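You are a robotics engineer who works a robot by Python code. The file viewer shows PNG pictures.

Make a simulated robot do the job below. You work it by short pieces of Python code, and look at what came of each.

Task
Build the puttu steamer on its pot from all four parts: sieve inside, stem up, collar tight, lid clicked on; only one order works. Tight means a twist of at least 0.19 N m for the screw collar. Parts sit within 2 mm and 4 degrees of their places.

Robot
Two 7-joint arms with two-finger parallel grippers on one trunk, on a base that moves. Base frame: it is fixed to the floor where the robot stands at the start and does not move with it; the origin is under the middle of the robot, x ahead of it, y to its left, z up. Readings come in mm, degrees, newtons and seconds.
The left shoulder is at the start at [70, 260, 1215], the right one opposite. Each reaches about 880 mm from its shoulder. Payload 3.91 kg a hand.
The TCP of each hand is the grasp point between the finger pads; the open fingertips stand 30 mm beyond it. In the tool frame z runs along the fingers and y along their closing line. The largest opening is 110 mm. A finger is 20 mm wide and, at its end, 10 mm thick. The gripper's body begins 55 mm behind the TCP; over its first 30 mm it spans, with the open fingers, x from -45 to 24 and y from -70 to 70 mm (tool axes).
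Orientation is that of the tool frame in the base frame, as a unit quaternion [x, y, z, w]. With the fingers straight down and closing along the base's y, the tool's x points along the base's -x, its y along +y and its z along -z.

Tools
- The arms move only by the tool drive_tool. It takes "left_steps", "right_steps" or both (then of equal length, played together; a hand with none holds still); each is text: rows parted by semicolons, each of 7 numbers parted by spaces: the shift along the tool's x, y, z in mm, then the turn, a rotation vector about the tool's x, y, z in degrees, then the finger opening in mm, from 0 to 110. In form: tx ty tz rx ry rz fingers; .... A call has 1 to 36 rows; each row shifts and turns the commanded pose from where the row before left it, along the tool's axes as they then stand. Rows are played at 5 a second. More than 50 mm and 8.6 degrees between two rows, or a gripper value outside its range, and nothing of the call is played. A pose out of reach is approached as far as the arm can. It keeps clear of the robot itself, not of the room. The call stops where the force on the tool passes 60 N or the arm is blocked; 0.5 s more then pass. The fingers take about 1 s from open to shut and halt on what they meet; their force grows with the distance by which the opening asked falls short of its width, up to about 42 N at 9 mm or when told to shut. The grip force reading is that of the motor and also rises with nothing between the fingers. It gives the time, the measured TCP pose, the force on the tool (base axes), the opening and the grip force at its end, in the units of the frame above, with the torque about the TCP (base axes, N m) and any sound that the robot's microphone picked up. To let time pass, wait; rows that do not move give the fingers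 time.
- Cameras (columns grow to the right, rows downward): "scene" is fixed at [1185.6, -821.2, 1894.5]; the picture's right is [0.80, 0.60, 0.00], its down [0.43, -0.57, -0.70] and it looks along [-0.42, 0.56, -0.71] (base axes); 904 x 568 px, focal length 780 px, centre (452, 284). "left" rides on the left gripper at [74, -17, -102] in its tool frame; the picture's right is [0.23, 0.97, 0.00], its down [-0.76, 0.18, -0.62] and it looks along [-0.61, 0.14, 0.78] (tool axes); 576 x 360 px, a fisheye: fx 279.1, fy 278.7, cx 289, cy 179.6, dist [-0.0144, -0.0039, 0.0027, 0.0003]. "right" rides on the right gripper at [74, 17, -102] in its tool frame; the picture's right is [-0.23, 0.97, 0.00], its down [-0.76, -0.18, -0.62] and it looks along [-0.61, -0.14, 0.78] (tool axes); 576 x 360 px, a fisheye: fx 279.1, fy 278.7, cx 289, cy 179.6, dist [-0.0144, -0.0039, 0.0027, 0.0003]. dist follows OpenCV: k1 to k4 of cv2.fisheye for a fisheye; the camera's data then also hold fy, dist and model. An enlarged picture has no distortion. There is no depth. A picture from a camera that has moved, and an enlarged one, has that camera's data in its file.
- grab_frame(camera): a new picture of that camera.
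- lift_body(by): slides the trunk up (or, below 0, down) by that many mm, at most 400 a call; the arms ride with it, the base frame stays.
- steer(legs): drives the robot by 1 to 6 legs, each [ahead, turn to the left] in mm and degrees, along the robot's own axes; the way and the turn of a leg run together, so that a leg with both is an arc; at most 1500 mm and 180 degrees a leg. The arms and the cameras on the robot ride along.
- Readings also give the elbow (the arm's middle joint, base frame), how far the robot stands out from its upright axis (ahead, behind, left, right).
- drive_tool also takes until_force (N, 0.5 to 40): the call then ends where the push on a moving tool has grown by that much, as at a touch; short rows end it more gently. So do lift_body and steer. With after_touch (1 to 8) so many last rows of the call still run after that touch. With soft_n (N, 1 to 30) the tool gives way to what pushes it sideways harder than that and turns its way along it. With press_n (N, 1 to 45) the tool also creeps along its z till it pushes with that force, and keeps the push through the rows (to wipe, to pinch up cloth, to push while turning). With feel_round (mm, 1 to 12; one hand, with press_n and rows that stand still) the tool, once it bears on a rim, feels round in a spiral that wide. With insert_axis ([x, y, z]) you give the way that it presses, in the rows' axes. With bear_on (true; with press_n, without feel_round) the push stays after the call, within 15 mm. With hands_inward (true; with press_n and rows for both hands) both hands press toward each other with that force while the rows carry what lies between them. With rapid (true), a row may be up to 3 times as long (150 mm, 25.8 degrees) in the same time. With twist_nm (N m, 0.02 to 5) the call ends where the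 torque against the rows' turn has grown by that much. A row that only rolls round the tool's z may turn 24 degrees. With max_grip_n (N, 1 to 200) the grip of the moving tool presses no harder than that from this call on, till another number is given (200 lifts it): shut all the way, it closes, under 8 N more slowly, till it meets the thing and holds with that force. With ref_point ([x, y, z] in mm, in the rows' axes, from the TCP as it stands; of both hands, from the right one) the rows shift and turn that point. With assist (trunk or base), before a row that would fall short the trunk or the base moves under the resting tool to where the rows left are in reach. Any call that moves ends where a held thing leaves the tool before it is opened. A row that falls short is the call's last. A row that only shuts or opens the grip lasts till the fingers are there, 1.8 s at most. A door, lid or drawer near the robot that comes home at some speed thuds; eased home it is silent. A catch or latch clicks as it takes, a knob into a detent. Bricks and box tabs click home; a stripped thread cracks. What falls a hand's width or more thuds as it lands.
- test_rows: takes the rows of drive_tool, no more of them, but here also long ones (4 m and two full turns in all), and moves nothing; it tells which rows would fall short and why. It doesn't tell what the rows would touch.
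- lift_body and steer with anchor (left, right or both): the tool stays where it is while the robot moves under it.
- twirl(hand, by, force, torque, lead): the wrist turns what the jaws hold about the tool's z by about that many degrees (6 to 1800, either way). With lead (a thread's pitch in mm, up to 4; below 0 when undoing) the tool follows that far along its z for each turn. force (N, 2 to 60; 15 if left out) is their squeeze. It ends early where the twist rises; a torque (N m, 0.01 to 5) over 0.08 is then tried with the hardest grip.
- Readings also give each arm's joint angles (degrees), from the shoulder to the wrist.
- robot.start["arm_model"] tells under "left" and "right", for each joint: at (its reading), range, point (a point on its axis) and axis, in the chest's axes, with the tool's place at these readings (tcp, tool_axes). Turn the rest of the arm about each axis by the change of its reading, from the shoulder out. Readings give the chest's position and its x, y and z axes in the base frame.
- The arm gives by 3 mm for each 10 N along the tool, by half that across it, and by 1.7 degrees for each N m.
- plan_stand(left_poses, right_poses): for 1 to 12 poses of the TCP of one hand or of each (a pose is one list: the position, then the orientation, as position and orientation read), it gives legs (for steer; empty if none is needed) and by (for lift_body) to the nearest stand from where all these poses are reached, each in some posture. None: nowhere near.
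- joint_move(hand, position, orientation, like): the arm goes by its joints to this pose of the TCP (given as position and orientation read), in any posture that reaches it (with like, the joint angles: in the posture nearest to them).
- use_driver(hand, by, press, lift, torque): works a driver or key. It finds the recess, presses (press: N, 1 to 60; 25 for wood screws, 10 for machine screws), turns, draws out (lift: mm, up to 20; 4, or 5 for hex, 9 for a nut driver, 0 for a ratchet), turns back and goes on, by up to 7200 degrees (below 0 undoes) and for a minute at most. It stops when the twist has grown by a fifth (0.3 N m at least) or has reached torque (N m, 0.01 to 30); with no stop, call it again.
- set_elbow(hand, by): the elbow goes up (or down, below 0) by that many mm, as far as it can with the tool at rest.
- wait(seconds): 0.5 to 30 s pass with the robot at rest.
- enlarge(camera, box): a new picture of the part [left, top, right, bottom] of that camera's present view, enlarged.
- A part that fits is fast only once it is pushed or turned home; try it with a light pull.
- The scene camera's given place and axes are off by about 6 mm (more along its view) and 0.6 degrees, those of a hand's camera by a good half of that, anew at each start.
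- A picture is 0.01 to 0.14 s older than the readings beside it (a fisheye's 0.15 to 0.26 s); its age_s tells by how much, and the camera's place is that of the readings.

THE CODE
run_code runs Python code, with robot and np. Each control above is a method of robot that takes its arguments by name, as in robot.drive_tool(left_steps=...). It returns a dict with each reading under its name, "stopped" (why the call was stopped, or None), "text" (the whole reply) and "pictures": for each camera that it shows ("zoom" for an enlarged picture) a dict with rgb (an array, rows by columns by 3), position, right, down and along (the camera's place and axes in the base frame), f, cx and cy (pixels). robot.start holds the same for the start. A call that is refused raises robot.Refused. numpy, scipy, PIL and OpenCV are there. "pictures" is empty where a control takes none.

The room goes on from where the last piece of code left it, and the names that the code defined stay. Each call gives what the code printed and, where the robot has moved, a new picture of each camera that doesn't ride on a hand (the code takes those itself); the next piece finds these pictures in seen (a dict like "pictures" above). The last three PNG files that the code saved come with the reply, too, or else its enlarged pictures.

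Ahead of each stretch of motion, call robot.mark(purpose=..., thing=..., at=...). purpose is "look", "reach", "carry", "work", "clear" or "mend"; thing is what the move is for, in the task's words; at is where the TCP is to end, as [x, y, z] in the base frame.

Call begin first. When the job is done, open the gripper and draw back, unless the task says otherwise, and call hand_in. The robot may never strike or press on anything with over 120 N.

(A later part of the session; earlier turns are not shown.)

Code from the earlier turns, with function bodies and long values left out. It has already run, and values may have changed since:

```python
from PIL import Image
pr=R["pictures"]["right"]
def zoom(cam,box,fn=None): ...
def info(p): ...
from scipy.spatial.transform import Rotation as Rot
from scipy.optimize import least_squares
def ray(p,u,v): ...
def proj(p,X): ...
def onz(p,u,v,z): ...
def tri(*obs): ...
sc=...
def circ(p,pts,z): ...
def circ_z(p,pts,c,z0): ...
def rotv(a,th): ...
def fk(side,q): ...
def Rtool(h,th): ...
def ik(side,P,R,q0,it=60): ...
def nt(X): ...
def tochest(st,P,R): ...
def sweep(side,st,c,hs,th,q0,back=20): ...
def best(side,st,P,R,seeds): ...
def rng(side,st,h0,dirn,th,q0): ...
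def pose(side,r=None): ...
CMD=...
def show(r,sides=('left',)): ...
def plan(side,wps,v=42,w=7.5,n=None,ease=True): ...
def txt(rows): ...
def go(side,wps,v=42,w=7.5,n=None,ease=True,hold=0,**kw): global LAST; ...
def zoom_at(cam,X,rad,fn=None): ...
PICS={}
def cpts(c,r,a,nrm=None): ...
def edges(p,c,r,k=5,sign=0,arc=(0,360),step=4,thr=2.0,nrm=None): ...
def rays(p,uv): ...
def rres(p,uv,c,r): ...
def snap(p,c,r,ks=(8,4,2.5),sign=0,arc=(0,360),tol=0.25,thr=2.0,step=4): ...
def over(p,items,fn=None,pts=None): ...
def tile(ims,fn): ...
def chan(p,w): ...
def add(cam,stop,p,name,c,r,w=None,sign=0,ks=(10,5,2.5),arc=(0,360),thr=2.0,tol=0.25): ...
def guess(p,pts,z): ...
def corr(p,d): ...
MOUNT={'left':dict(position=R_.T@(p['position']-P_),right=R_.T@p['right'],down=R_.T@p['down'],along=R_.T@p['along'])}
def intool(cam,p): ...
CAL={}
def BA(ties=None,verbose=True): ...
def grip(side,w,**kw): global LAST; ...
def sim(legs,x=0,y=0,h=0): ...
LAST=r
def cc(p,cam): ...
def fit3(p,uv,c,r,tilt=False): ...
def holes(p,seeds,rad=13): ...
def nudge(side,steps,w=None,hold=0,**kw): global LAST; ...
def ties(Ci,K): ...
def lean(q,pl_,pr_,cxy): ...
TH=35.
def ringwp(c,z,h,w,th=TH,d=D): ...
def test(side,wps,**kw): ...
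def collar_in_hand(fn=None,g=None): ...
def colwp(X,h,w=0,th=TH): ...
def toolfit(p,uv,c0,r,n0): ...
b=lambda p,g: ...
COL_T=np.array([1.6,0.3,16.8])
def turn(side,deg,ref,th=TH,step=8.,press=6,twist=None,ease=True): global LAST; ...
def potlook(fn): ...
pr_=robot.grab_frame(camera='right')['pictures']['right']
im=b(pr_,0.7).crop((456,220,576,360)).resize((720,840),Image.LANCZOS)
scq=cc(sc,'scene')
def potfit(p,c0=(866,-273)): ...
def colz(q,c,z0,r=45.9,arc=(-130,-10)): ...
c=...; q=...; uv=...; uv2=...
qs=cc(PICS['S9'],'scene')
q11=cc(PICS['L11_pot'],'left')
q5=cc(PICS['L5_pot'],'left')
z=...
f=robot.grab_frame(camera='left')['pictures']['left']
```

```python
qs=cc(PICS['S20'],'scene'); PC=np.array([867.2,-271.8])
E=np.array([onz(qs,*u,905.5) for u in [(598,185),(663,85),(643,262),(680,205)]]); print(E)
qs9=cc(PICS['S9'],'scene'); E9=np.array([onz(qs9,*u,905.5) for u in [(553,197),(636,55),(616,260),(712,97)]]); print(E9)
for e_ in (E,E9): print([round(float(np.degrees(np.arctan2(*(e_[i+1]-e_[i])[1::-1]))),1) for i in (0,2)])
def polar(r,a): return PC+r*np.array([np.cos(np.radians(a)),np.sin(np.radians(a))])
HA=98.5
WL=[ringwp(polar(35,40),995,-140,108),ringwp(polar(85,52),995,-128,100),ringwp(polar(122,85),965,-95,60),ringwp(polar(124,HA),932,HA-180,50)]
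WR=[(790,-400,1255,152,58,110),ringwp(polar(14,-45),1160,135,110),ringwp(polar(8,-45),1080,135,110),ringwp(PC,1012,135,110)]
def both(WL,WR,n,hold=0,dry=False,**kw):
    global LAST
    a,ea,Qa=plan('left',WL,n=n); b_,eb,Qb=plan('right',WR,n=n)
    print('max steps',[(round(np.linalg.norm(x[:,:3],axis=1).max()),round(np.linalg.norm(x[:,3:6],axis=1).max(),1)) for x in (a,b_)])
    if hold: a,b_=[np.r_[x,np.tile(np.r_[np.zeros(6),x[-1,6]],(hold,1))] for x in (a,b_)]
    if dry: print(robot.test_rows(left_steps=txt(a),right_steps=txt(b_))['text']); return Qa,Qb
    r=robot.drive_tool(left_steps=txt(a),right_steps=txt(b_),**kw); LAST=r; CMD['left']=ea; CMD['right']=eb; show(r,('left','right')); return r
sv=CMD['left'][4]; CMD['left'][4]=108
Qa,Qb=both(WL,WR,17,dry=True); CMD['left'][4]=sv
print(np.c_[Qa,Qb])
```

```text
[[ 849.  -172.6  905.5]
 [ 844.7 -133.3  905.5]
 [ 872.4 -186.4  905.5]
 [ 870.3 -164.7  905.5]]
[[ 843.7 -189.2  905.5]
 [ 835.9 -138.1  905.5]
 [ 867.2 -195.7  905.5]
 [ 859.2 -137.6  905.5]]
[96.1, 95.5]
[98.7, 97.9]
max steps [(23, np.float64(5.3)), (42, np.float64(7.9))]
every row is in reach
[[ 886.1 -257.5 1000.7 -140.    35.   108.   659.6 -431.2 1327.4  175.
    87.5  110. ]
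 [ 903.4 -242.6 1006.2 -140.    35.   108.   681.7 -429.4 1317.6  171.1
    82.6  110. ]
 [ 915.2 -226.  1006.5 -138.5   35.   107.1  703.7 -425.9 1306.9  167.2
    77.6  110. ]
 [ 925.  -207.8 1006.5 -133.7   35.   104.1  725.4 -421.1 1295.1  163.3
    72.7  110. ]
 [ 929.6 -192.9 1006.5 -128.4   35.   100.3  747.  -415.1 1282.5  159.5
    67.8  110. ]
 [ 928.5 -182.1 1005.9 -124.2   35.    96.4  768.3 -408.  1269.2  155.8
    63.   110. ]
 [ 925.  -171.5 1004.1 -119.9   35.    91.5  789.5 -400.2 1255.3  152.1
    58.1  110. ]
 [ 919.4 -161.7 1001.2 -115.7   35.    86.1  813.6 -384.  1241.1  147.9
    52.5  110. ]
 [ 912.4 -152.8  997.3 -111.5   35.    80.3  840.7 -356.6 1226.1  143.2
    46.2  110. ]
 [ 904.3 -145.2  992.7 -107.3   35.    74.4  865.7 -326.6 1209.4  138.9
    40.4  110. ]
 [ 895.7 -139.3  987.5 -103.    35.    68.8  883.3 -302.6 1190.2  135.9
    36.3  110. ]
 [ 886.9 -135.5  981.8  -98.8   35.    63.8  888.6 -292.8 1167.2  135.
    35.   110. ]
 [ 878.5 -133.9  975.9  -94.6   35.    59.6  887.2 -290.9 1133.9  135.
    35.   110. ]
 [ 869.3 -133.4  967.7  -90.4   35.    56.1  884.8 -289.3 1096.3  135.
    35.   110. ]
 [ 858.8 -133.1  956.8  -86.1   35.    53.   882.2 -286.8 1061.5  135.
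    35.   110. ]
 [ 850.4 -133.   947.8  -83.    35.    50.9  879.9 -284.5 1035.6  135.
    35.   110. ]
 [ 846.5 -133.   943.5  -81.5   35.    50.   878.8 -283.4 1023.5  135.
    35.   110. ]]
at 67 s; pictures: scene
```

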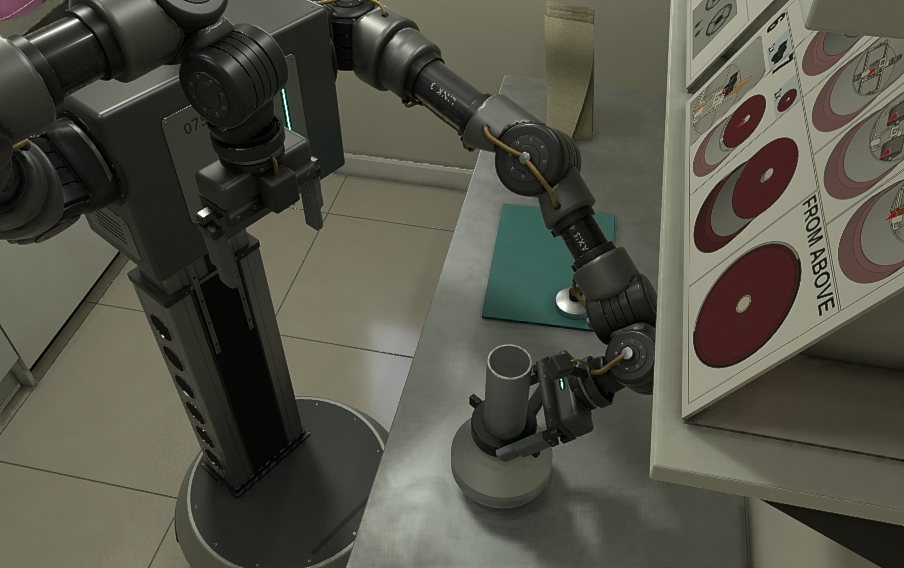

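```python
HA=95.8
WL=[ringwp(polar(26,40),1006,-140,110),ringwp(polar(85,52),1004,-128,102),ringwp(polar(122,84),968,-96,60),ringwp(polar(124,HA),932,HA-180,50)]
robot.mark(purpose="clear",thing="collar",at=[float(x) for x in WL[0][:3]])
r=grip('left',110)
robot.mark(purpose="reach",thing="pot handle and collar",at=[float(x) for x in ringwp(polar(122,HA),901,HA-180,50)[:3]])
r=both(WL,WR,18,hold=2)
PICS['L21'],f=zoom_at('left',[*polar(110,HA),905],60); 
PICS['R21'],fr=zoom_at('right',[*PC,985],66)
tile([b(PICS['L21'],0.6),b(PICS['R21'],0.6)],'a.png'); b(fr,0.7).resize((1152,720),Image.LANCZOS).save('b.png')
```

```text
t 68.7 stopped None
left [ 877.2 -263.9  996.5] dP [ 1.5  0.7 -0.3] dR [-0.2 -0.1 -0.1] F [-0.3, -0.3, 0.4] M [-0.01, -0.01, 0.01] w 110.0 g 0.1 
  q [82.7, 2.4, -142.0, 36.4, 24.1, 86.2, -106.7] elb [750.7, -40.8, 1241.4]
["left joints allow a turn about the tool's z of: [90.0, -300.0]"]
max steps [(22, np.float64(4.9)), (40, np.float64(7.3))]
t 73.0 stopped None
left [ 854.6 -132.7  942.6] dP [ 1.6 -0.6 -0.9] dR [0.  0.1 0.3] F [-0.7, -0.2, 0.2] M [-0.01, 0.01, 0.01] w 49.9 g 0.0 
  q [85.9, 39.4, -134.2, 90.4, 6.6, 22.1, -111.3] elb [695.5, 189.2, 1271.3]
right [ 881.1 -282.9 1021.6] dP [ 2.3  0.5 -1.9] dR [ 0.   0.1 -0.1] F [-0.2, -0.1, 0.6] M [-0.01, -0.01, -0.02] w 109.9 g 0.1 
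  q [83.5, -9.1, -136.2, 25.0, -17.8, 91.8, -138.2] elb [717.6, -476.8, 1251.5]
["left joints allow a turn about the tool's z of: [60.0, -310.0]", "right joints allow a turn about the tool's z of: [290.0, -80.0]"]
at 73 s; pictures: scene, a.png, b.png
```

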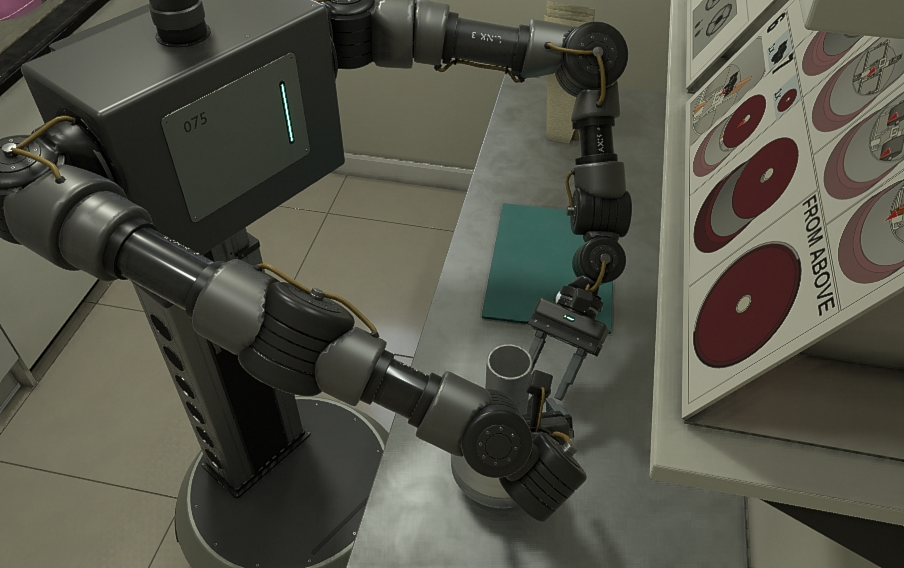

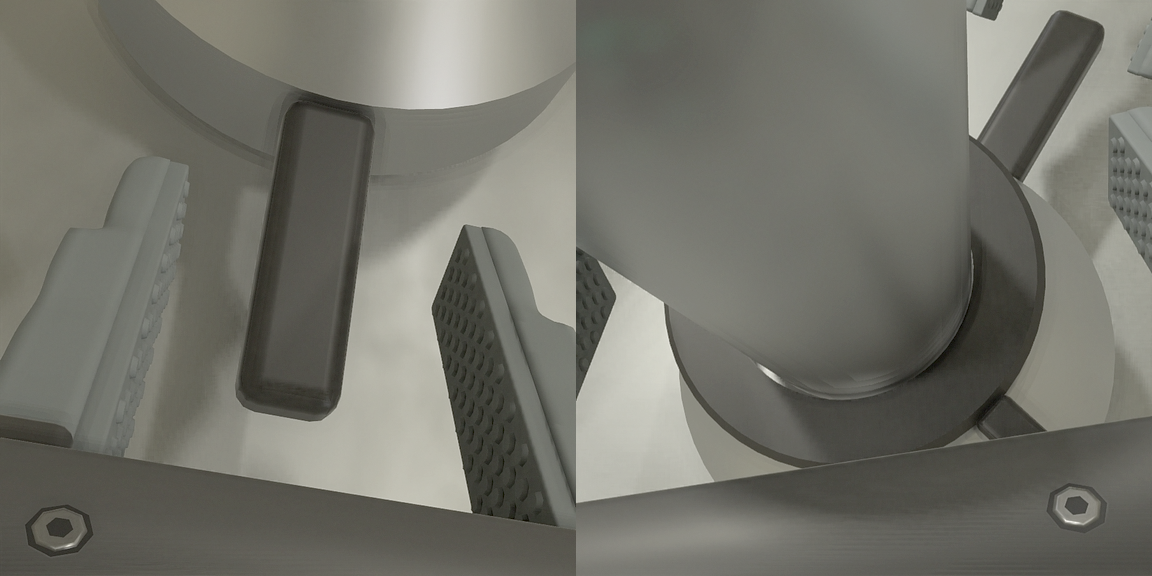

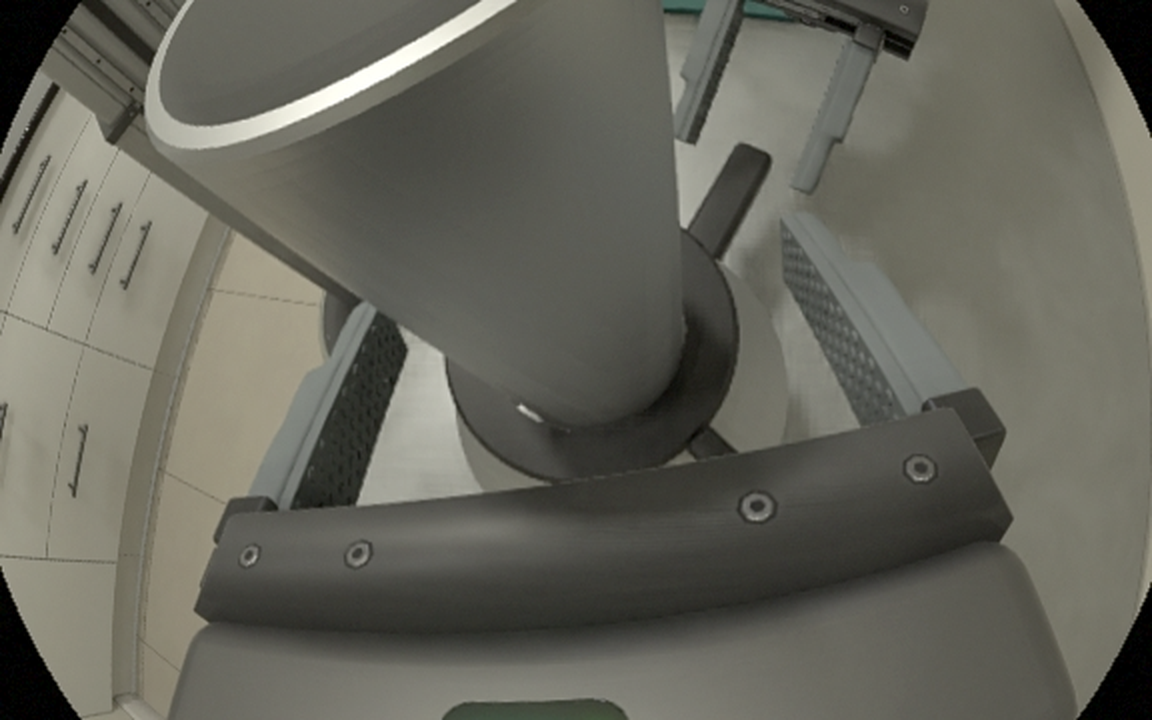

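```python
PR,RR=pose('right'); p=PICS['R21']
MOUNT['right']=dict(position=np.array([73.5,17.3,-102.2]),right=RR.T@p['right'],down=RR.T@p['down'],along=RR.T@p['along'])
print({k:np.round(v,3).tolist() for k,v in MOUNT['right'].items()}, RR.T@(p['position']-PR))
q=corr(intool('right',pr),CAL['right']); print(onz(q,385/2,302/2,30),onz(q,782/2,218/2,30), onz(corr(intool('right',p),CAL['right']),532,117,30))
def incmd(side,p):
    """picture placed by the commanded pose and the calibrated mount"""
    q=corr(intool(side,p),CAL[side]); P,R=CMD[side][0],CMD[side][1]
    q['position']=P+R@q['position']
    for k in ('right','down','along'): q[k]=R@q[k]
    return q
def collar_seen(side,p,z0,fn=None):
    q=incmd(side,p); q['rgb']=np.array(b(q,0.6)); h=CMD[side][2]
    c=np.array([*PC,z0-1.5])
    for k in (16,6,2.5):
        uv=edges(q,c,45.9,k,1,(h+55,h+305),thr=2.5,step=3)
        c=least_squares(lambda x:np.r_[rres(q,uv,x,45.9),0.05*(x[2]-z0+1.5)],c,loss='cauchy',f_scale=0.15).x
    uv=uv[abs(rres(q,uv,c,45.9))<0.3]
    return c+[0,0,1.5],len(uv),over(q,[(c,45.9)],fn,[uv])
c,n_,i1=collar_seen('right',PICS['R21'],986); print('collar top by right',c,n_)
q=incmd('right',PICS['R21']); print('lug',[onz(q,*u,c[2]-2) for u in [(428,393),(468,430),(400,424),(412,440)]])
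q=incmd('left',PICS['L21'])
for z in (903,906):
    E=np.array([onz(q,*u,z) for u in [(283,118),(237,390),(374,128),(340,400),(285,418)]]); print(E,[round(float(np.degrees(np.arctan2(*(E[i+1]-E[i])[1::-1]))),1) for i in (0,2)],np.linalg.norm(E[1]-E[3]))
print(tri((cc(PICS['L21'],'left'),288,408),(cc(PICS['R21'],'right'),505,17)))
i1.save('a.png')
```

```text
{'position': [73.5, 17.3, -102.2], 'right': [-0.226, 0.974, 0.003], 'down': [-0.762, -0.175, -0.624], 'along': [-0.607, -0.143, 0.782]} [  75.    18.3 -103.5]
[  5.2 -56.3  30. ] [ 6.6 56.6 30. ] [ 6.7 55.9 30. ]
collar top by right [ 865.2 -274.3  986.4] 57
lug [array([ 910.9, -276.1,  984.4]), array([ 922. , -277.8,  984.4]), array([ 909.9, -285.2,  984.4]), array([ 913.8, -286.5,  984.4])]
[[ 868.5 -196.2  903. ]
 [ 861.9 -130.5  903. ]
 [ 847.4 -201.3  903. ]
 [ 840.4 -134.4  903. ]
 [ 850.8 -127.4  903. ]] [95.7, 95.9] 21.894862974946406
[[ 868.5 -194.2  906. ]
 [ 862.  -129.7  906. ]
 [ 847.7 -199.1  906. ]
 [ 840.9 -133.6  906. ]
 [ 851.1 -126.7  906. ]] [95.7, 95.9] 21.48179655137214
(array([ 853. , -129.8,  906.1]), [0.5, 0.5])
at 73 s; pictures: a.png
```

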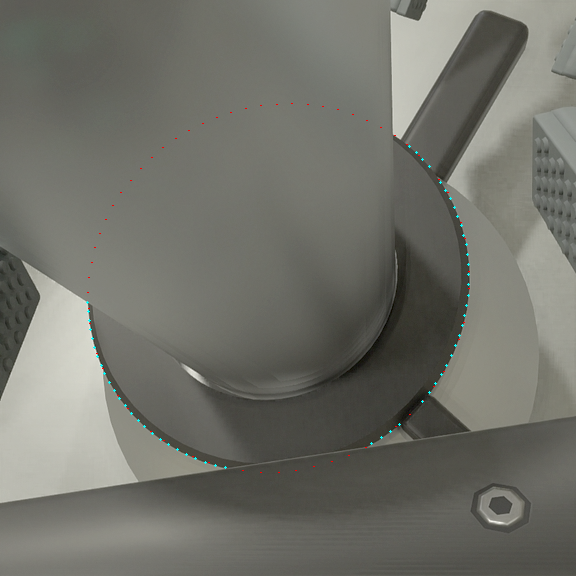

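```python
MOUNT['right']['position']=MOUNT['right']['position']+[3.2,0,1.3]
q=corr(intool('right',pr),CAL['right']); print(onz(q,385/2,302/2,30),onz(q,782/2,218/2,30))
c,n_,i1=collar_seen('right',PICS['R21'],988); print(c)
r=both([ringwp([853.4,-152],900.5,HA-180,40)],[ringwp(c,c[2]-4.5,135,110)],6,hold=1)
c2,n_,i1=collar_seen('right',zoom_at('right',[*PC,985],60)[0],988); print('collar now',c2,n_,'tool',CMD['right'][1].T@(c2-CMD['right'][0]))
p,_=zoom_at('left',[*polar(110,HA),905],60)
tile([b(p,0.6),i1],'a.png')
```

```text
[  9.1 -55.5  30. ] [10.5 56.2 30. ]
[ 863.1 -272.3  988.3]
max steps [(7, np.float64(0.0)), (6, np.float64(0.0))]
t 75.0 stopped None
left [ 854.7 -136.1  911.1] dP [ 3.  -0.4 -0.9] dR [-0.  -0.2  0.1] F [0.0, 0.6, 0.1] M [0.02, -0.01, 0.0] w 40.3 g 0.1 
  q [78.5, 39.8, -125.4, 86.6, 0.8, 22.8, -116.6] elb [687.6, 188.0, 1230.6]
right [ 875.6 -283.2  995.7] dP [0.9 0.7 0.5] dR [ 0.   0.1 -0.1] F [0.3, 0.6, 0.4] M [-0.02, 0.01, 0.01] w 109.9 g 0.0 
  q [80.9, -9.5, -137.0, 23.6, -16.3, 91.0, -138.3] elb [715.5, -471.3, 1233.1]
["left joints allow a turn about the tool's z of: [60.0, -320.0]", "right joints allow a turn about the tool's z of: [320.0, -70.0]"]
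collar now [ 864.5 -272.5  986.7] 54 tool [ 1.7  0.8 17.4]
at 75 s; pictures: scene, a.png
```

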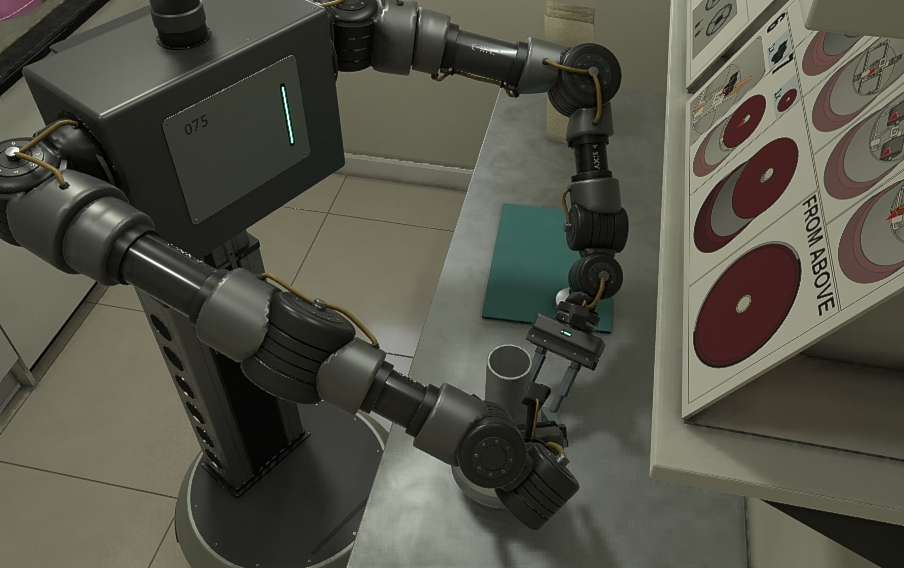

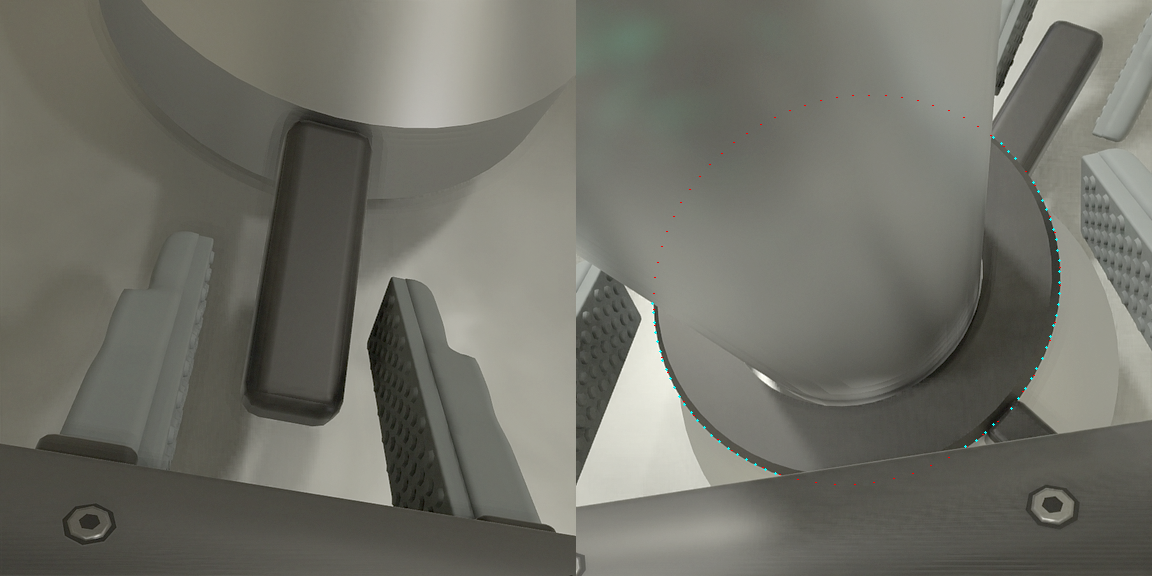

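```python
r=robot.drive_tool(left_steps="0 0 0 0 0 0 0",right_steps="0 0 0 0 0 0 0"); LAST=r; CMD['left'][4]=0; CMD['right'][4]=0; show(r,('left','right'))
c2,n_,i1=collar_seen('right',zoom_at('right',[*PC,985],60)[0],987); REF=CMD['right'][1].T@(c2-CMD['right'][0]); print('collar now',c2,n_,'tool',REF)
def test_turn(side,deg,ref,step=8.):
    up=Rtool(0,TH).T@np.array([0,0,1.]); n=int(deg/step); Rr=Rot.from_rotvec(np.radians(-up*step)).as_matrix()
    row=np.r_[ref-Rr@ref,-up*step,CMD[side][4]]
    print([round(CMD[side][2]-step*(i+1)) for i in range(n)]); print(robot.test_rows(**{side+'_steps':txt([row]*n)})['text'])
test_turn('right',176,REF)
```

```text
t 76.1 stopped None
left [ 853.2 -136.   910.5] dP [ 1.5 -0.3 -1.5] dR [-0.1 -0.  -0.4] F [-2.1, -1.5, 0.1] M [0.01, 0.04, -0.28] w 21.8 g 42.0 
  q [78.5, 39.7, -125.5, 86.5, 0.7, 23.3, -116.7] elb [688.0, 188.2, 1233.2]
right [ 875.8 -282.7  997.1] dP [1.1 1.2 1.9] dR [ 0.1 -0.  -0.5] F [2.1, 2.1, 1.0] M [-0.02, 0.03, -0.06] w 90.2 g 41.4 
  q [81.6, -8.8, -136.4, 25.4, -17.1, 89.8, -138.7] elb [718.2, -480.7, 1234.6]
["left joints allow a turn about the tool's z of: [60.0, -320.0]", "right joints allow a turn about the tool's z of: [320.0, -70.0]"]
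collar now [ 864.4 -272.   991.6] 25 tool [ 6.   1.1 14.9]
[127, 119, 111, 103, 95, 87, 79, 71, 63, 55, 47, 39, 31, 23, 15, 7, -1, -9, -17, -25, -33, -41]
right hand would fall short: row 22 (row 22: joint 6 at its end (1 is at the shoulder); short by 1.0 mm and 4.0 degrees; the last pose is in reach with the trunk moved by 50.0 mm; with assist the robot looks for a place from which the rows are in reach)
at 76 s; pictures: scene, 188_zoom.png
```

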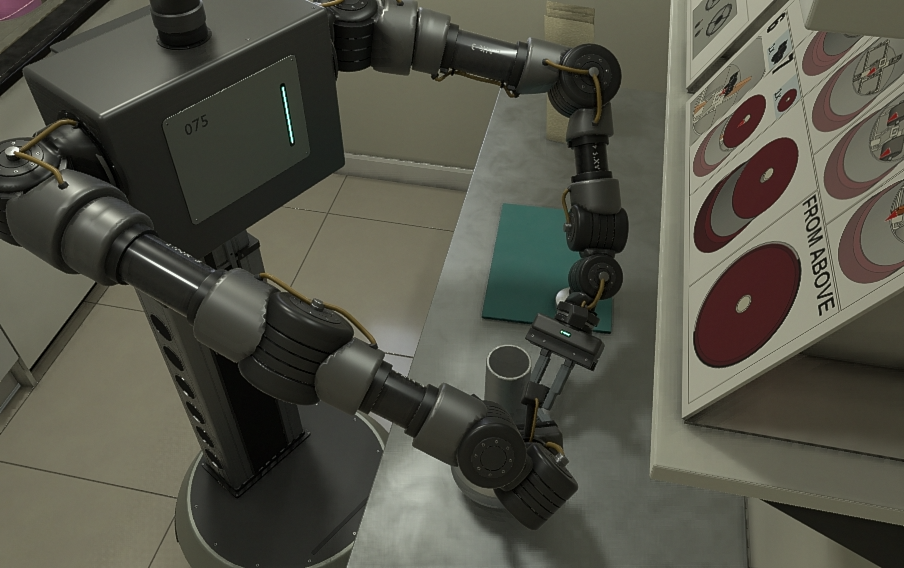

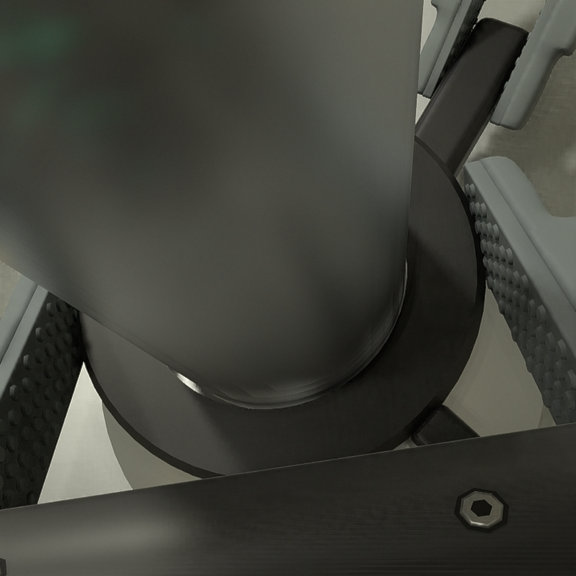

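```python
REF=np.array([1.7,0,17.4])
robot.mark(purpose="work",thing="collar",at=[float(x) for x in ringwp(PC,983,-30,0)[:3]])
r=turn('right',165,REF,press=4,twist=0.2,step=7.5); show(r,('left',))
def state(fn='a.png'):
    p=zoom('scene',[440,370,570,515]); c,q,uv=potfit(p,PC); z,uv2=colz(q,c,964,arc=(-120,20)); print('pot',c,len(uv),'collar bottom',round(z,2),len(uv2))
    over(q,[],fn,[uv,uv2]); return p
def twist(r,ref=REF):
    P,R=pose('right',r); a=R@ref/1000; F=np.array(r['right_contact_force']); M=np.array(r['right_moment'])
    X=P/1000+a; Pl=np.array(r['left_position'])/1000
    print('twist on right',round((M-np.cross(a,F))[2],3),'on left',round((np.array(r['left_moment'])+np.cross(Pl-X,r['left_contact_force']))[2],3))
twist(r); PICS['S22']=state()
```

```text
t 81.1 stopped None
right [ 853.1 -265.3  994. ] dP [ 2.4  0.2 -1.2] dR [-0.2 -0.2 -0.4] F [3.9, -3.1, 5.8] M [-0.18, -0.05, 0.04] w 90.2 g 42.1 
  q [49.7, -6.4, -72.4, 84.4, -27.4, -113.4, -63.1] elb [645.4, -482.1, 1079.3]
["right joints allow a turn about the tool's z of: [20.0, -120.0]"]
turned -165.4 ring at [ 866.3 -273.   985.5]
t 81.1 stopped None
left [ 853.  -136.   910.5] dP [ 1.3 -0.3 -1.5] dR [-0.5 -0.2 -0.5] F [-2.8, 2.0, 0.1] M [-0.36, 0.04, -0.4] w 21.8 g 41.6 
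  q [78.3, 39.7, -125.4, 86.2, 1.0, 23.8, -117.0] elb [686.7, 186.3, 1232.7]
["right joints allow a turn about the tool's z of: [20.0, -120.0]"]
twist on right 0.051 on left -0.043
pot [ 866.  -272.6  909.2] 82 collar bottom 964.04 63
at 81 s; pictures: scene, a.png
```

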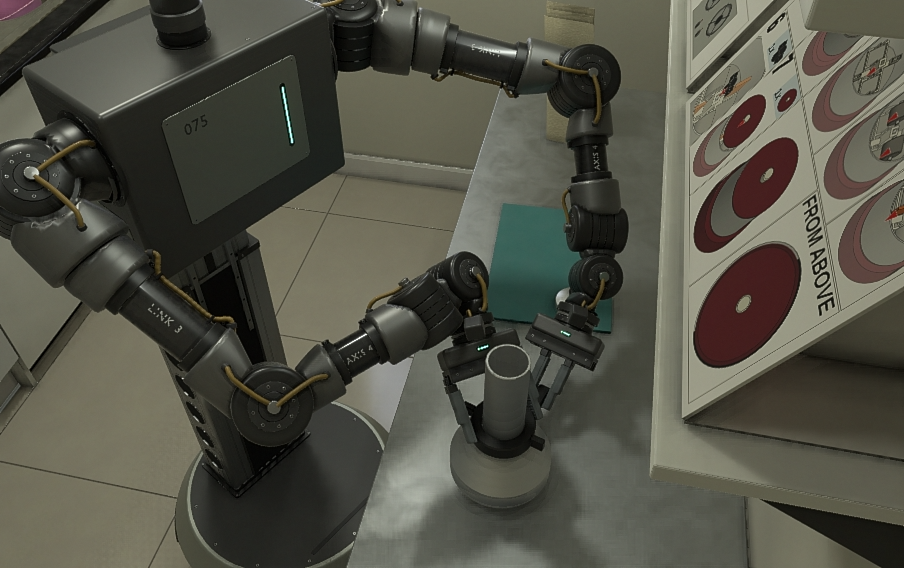

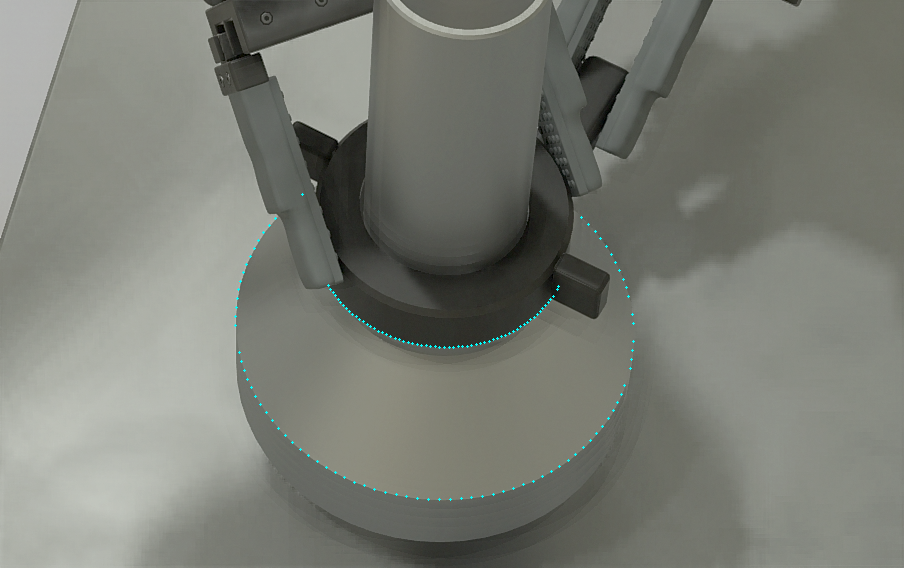

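```python
def regrip(h_to,ztop,phi0):
    """open, swing back over the lugs to heading h_to, and come down on the ring again"""
    c=CMD['right']; r=grip('right',110)
    X=c[0]+c[1]@REF; h=c[2]
    def wp(hh,z): P=np.array([X[0],X[1],z])-Rtool(hh,TH)@REF; return (*P,hh,TH,110)
    hs=np.linspace(h,h_to,int(np.ceil((h_to-h)/12))+1)[1:]
    free=max(phi0+45,12)   # swing left before the fingers come to the lugs
    W=[wp(hh,ztop+23*min(1,(hh-h)/free)) for hh in hs]
    W[-1]=wp(h_to,ztop+17); W.append(wp(h_to,ztop))
    return go('right',W,v=9,w=8.2,hold=1)
CMD['right'][0][2]-=2.0
robot.mark(purpose="reach",thing="collar",at=[float(x) for x in ringwp(PC,981,135,0)[:3]])
r=regrip(135,985.2,37)
c2,n_,i1=collar_seen('right',zoom_at('right',[*PC,984],60)[0],985.5); print('collar now',c2,n_,'tool',CMD['right'][1].T@(c2-CMD['right'][0])); i1.save('a.png')
```

```text
t 82.1 stopped None
right [ 853.1 -264.9  994. ] dP [2.4 0.6 0.8] dR [-0.2 -0.2 -0.4] F [-0.3, 0.0, 0.5] M [0.03, -0.01, 0.03] w 110.0 g 0.0 
  q [49.7, -6.4, -72.3, 84.3, -27.4, -113.4, -63.1] elb [645.4, -482.1, 1079.3]
["right joints allow a turn about the tool's z of: [20.0, -120.0]"]
t 87.5 stopped None
right [ 873.  -280.9  993.8] dP [-1.7  3.   0. ] dR [-0.  -0.2  0. ] F [-1.2, 0.1, -0.5] M [0.02, -0.05, 0.01] w 110.0 g 0.1 
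  q [80.9, -9.7, -136.9, 23.8, -19.0, 90.4, -140.8] elb [716.5, -471.7, 1232.2]
["right joints allow a turn about the tool's z of: [320.0, -70.0]"]
collar now [ 864.9 -273.9  983.1] 52 tool [-0.8  0.1 17.6]
at 87 s; pictures: scene, a.png
```

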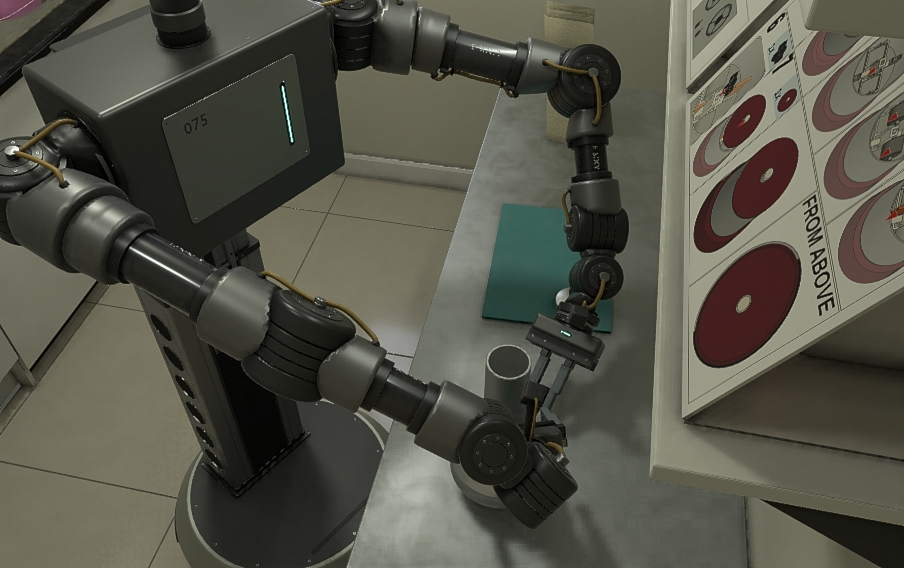

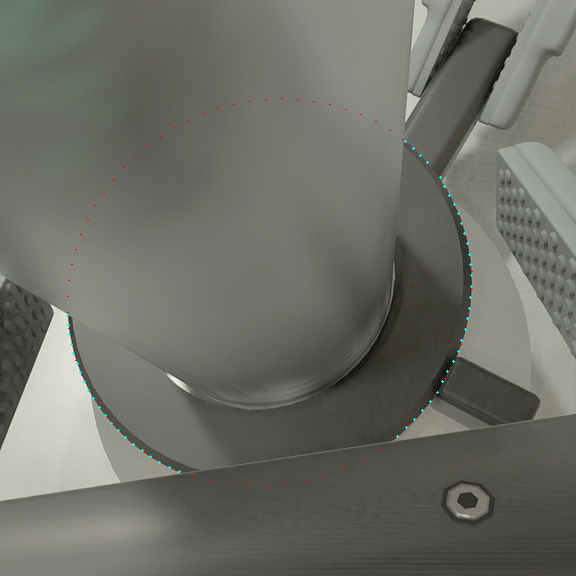

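```python
REF0=REF.copy(); REF=np.array([-0.8,0,17.6])
robot.mark(purpose="work",thing="collar",at=[float(x) for x in ringwp(PC,981,-30,0)[:3]])
r=grip('right',0)
r=turn('right',165,REF,press=4,twist=0.2,step=7.5); show(r,('left',))
twist(r,REF); PICS['S23']=state()
```

```text
t 88.5 stopped None
right [ 873.  -280.9  993.7] dP [-1.7  3.  -0.1] dR [-0.  -0.2  0. ] F [-1.9, 0.8, 0.1] M [-0.03, 0.0, 0.03] w 90.8 g 42.0 
  q [80.8, -9.8, -137.1, 23.3, -18.7, 90.7, -140.6] elb [714.9, -471.7, 1231.1]
["right joints allow a turn about the tool's z of: [320.0, -70.0]"]
t 93.5 stopped None
right [ 853.4 -268.1  992.6] dP [ 0.7 -1.1 -1.2] dR [-0.2 -0.2 -0.3] F [5.0, -1.1, 3.6] M [-0.12, -0.12, 0.08] w 90.8 g 41.5 
  q [51.3, -5.2, -77.0, 84.8, -18.3, -112.2, -68.2] elb [648.0, -487.0, 1084.6]
["right joints allow a turn about the tool's z of: [30.0, -120.0]"]
turned -165.3 ring at [ 865.5 -275.2  981.9]
t 93.5 stopped None
left [ 853.1 -136.4  910.5] dP [ 1.4 -0.7 -1.5] dR [-0.5 -0.1 -0.7] F [-3.6, -1.2, 0.6] M [-0.24, -0.03, -0.35] w 21.8 g 41.4 
  q [78.1, 39.6, -125.4, 86.0, 1.1, 23.8, -117.0] elb [686.7, 186.3, 1232.7]
["right joints allow a turn about the tool's z of: [30.0, -120.0]"]
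twist on right 0.058 on left 0.165
pot [ 866.1 -273.1  909.2] 76 collar bottom 962.66 67
at 94 s; pictures: scene, a.png
```

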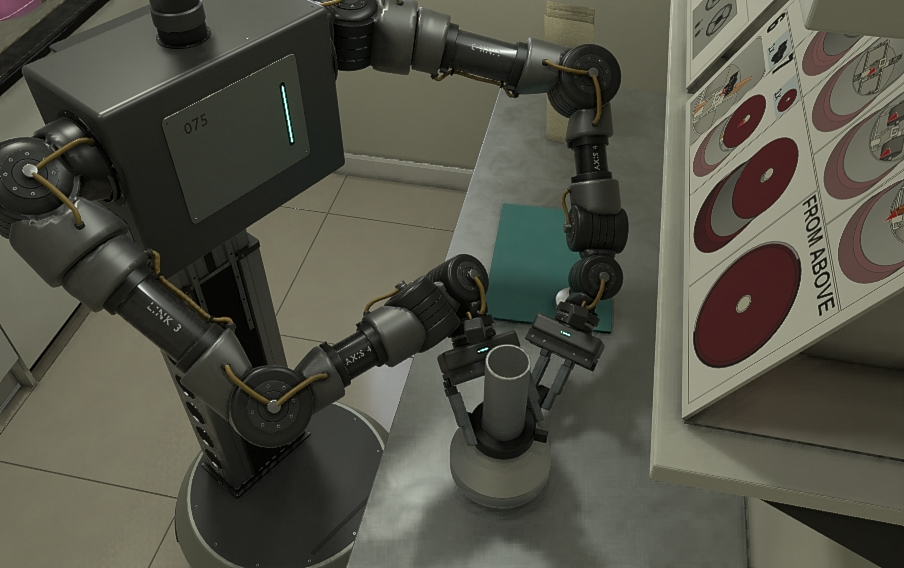

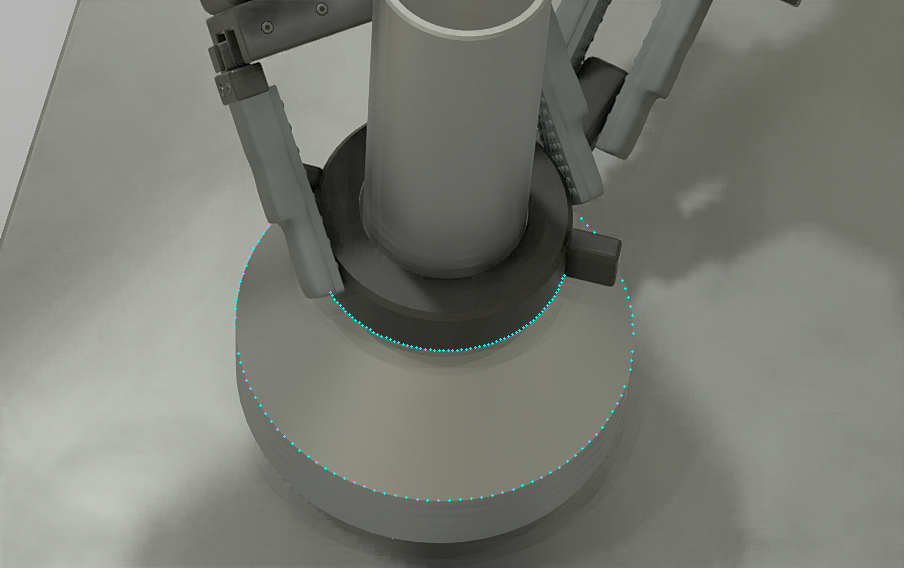

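```python
CMD['right'][0][2]-=1.8
c=CMD['right']; X=c[0]+c[1]@REF; print(X)
robot.mark(purpose="reach",thing="collar",at=[float(x) for x in ringwp(PC,980,73,0)[:3]])
r=grip('right',110)
REF=np.array([0.5,0,17.4]); X=np.array([864.3,-273.2,981.7])
def rwp(hh,z): P=np.array([X[0],X[1],z])-Rtool(hh,TH)@REF; return (*P,hh,TH,110)
r=go('right',[rwp(hh,X[2]) for hh in np.linspace(-30,73,9)[1:]],v=9,w=8.2,hold=1)
c2,n_,i1=collar_seen('right',zoom_at('right',[*PC,984],60)[0],983); T_=CMD['right'][1].T@(c2-CMD['right'][0]); print('collar now',c2,n_,'tool',T_); i1.save('a.png')
```

```text
[ 864.8 -274.   981.2]
t 94.7 stopped None
right [ 853.6 -268.2  992.4] dP [ 0.9 -1.2  0.4] dR [-0.3 -0.2 -0.4] F [-0.6, -0.1, -0.2] M [-0.01, 0.0, 0.0] w 109.3 g 0.1 
  q [51.3, -5.3, -76.9, 84.6, -18.2, -112.2, -68.2] elb [650.2, -488.4, 1083.9]
["right joints allow a turn about the tool's z of: [30.0, -120.0]"]
t 98.1 stopped None
right [ 860.4 -285.3  991.7] dP [0.4 1.8 0.4] dR [ 0.1 -0.1 -0.5] F [0.2, 0.3, -0.7] M [-0.01, 0.01, -0.01] w 109.3 g 0.0 
  q [72.1, 25.5, -95.7, 92.6, -23.2, -1.8, -109.1] elb [679.7, -688.9, 1201.4]
["right joints allow a turn about the tool's z of: [310.0, -80.0]"]
collar now [ 866.3 -274.2  983.1] 53 tool [ 1.4  2.2 16.3]
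at 98 s; pictures: scene, a.png
```

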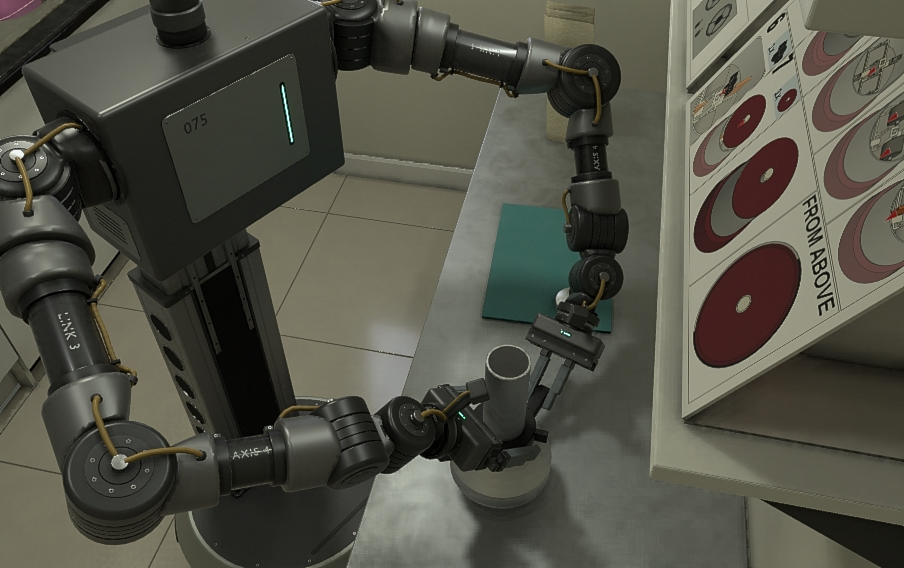

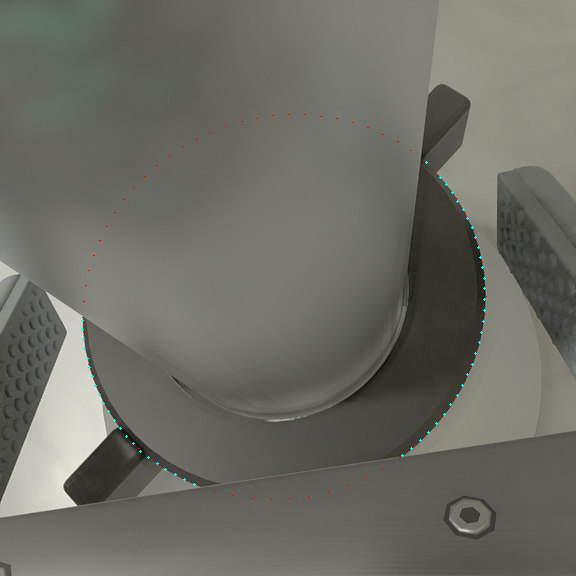

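```python
robot.mark(purpose="work",thing="collar",at=[float(x) for x in ringwp(PC,979,-30,0)[:3]])
r=nudge('right',[CMD['right'][1]@np.array([0,1.8,0])],w=98)
r=grip('right',0)
REF=np.array([T_[0],0,T_[2]])
r=turn('right',103,REF,press=4,twist=0.2,step=7); show(r,('left',))
twist(r,REF); PICS['S24']=state()
```

```text
t 98.8 stopped None
right [ 860.9 -285.6  991.2] dP [-0.9  2.  -0.1] dR [ 0.1 -0.1 -0.5] F [0.2, 0.2, 0.1] M [-0.01, -0.02, -0.03] w 97.6 g 0.0 
  q [72.2, 25.4, -95.7, 92.3, -23.2, -1.6, -109.1] elb [679.7, -688.9, 1201.4]
["right joints allow a turn about the tool's z of: [310.0, -80.0]"]
t 99.9 stopped None
right [ 861.2 -285.6  990.7] dP [-0.6  2.  -0.6] dR [-0.2 -0.4 -0.5] F [-0.8, 0.9, 1.2] M [-0.2, -0.14, -0.02] w 90.5 g 42.1 
  q [72.2, 25.4, -95.8, 92.4, -23.2, -2.0, -109.3] elb [680.2, -689.3, 1200.3]
["right joints allow a turn about the tool's z of: [310.0, -80.0]"]
t 103.6 stopped None
right [ 854.2 -265.9  989.5] dP [ 0.6  1.1 -1.8] dR [-0.6 -0.1 -0.3] F [2.9, 0.0, 4.1] M [-0.38, 0.09, 0.04] w 90.4 g 41.7 
  q [50.9, -5.7, -76.4, 83.9, -20.2, -112.2, -67.0] elb [647.5, -483.0, 1085.9]
["right joints allow a turn about the tool's z of: [30.0, -120.0]"]
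turned -103.3 ring at [ 866.4 -273.1  981.5]
t 103.6 stopped None
left [ 853.1 -135.9  910.6] dP [ 1.4 -0.2 -1.4] dR [-0.4 -0.1 -0.5] F [-3.4, -0.2, 0.2] M [-0.22, 0.05, -0.36] w 21.8 g 41.6 
  q [78.0, 39.7, -125.3, 86.0, 1.2, 23.8, -116.9] elb [687.5, 188.5, 1235.8]
["right joints allow a turn about the tool's z of: [30.0, -120.0]"]
twist on right 0.019 on left 0.109
pot [ 866.5 -272.6  909.2] 80 collar bottom 961.77 60
at 104 s; pictures: scene, a.png
```

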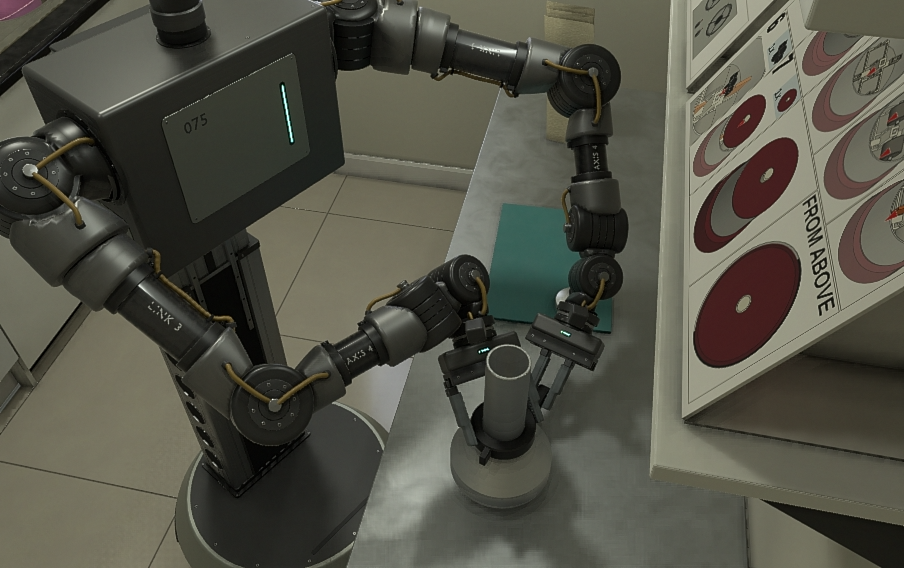

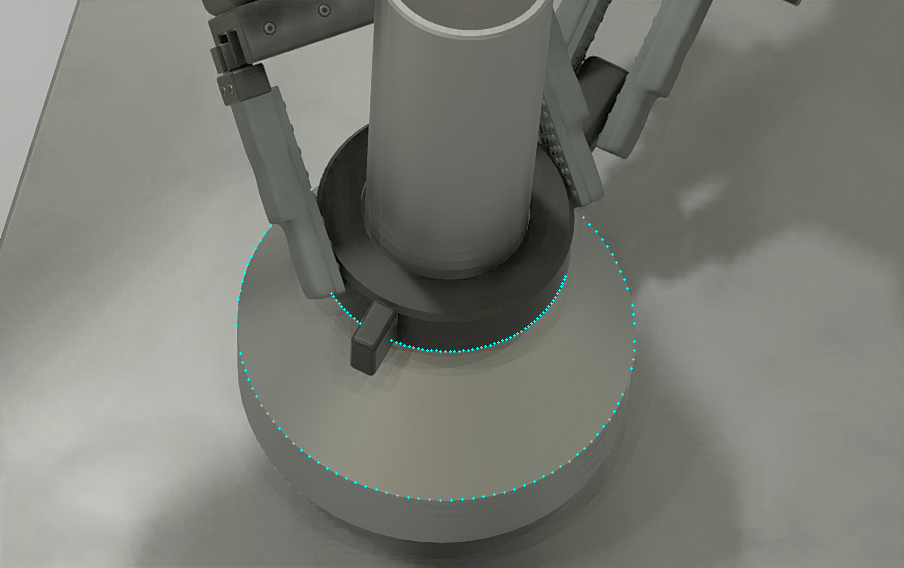

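```python
CMD['right'][0][2]-=1.4
robot.mark(purpose="reach",thing="collar",at=[float(x) for x in ringwp(PC,979,135,0)[:3]])
r=grip('right',110)
REF=np.array([1.0,0,17.2]); X=np.array([865.3,-273.8,981.0])
W=[rwp(-30,X[2]+12),rwp(-27,X[2]+22)]+[rwp(hh,X[2]+23) for hh in np.linspace(-15,60,7)]+[rwp(hh,X[2]+23*(135-hh)/75) for hh in np.linspace(72,135,6)]
r=go('right',W,v=12,w=8.2,hold=1)
c2,n_,i1=collar_seen('right',zoom_at('right',[*PC,983],60)[0],982); T_=CMD['right'][1].T@(c2-CMD['right'][0]); print('collar now',c2,n_,'tool',T_); i1.save('a.png')
```

```text
t 104.5 stopped None
right [ 854.1 -265.8  989.5] dP [ 0.5  1.2 -0.4] dR [-0.7 -0.1 -0.3] F [0.6, 0.7, -1.1] M [0.03, 0.03, -0.02] w 109.5 g 0.0 
  q [50.9, -5.7, -76.3, 83.8, -20.2, -112.2, -67.0] elb [648.4, -483.4, 1082.3]
["right joints allow a turn about the tool's z of: [30.0, -120.0]"]
t 110.0 stopped None
right [ 874.2 -282.2  989.3] dP [-1.5  2.  -0.7] dR [-0.2 -0.2 -0.1] F [0.1, 0.8, 0.1] M [0.04, 0.0, -0.01] w 109.5 g 0.0 
  q [79.4, -11.0, -138.0, 20.0, -20.0, 92.2, -142.1] elb [709.7, -465.0, 1225.9]
["right joints allow a turn about the tool's z of: [320.0, -70.0]"]
collar now [ 866.2 -273.8  982.9] 52 tool [ 2.2  0.6 15.6]
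at 110 s; pictures: scene, a.png
```

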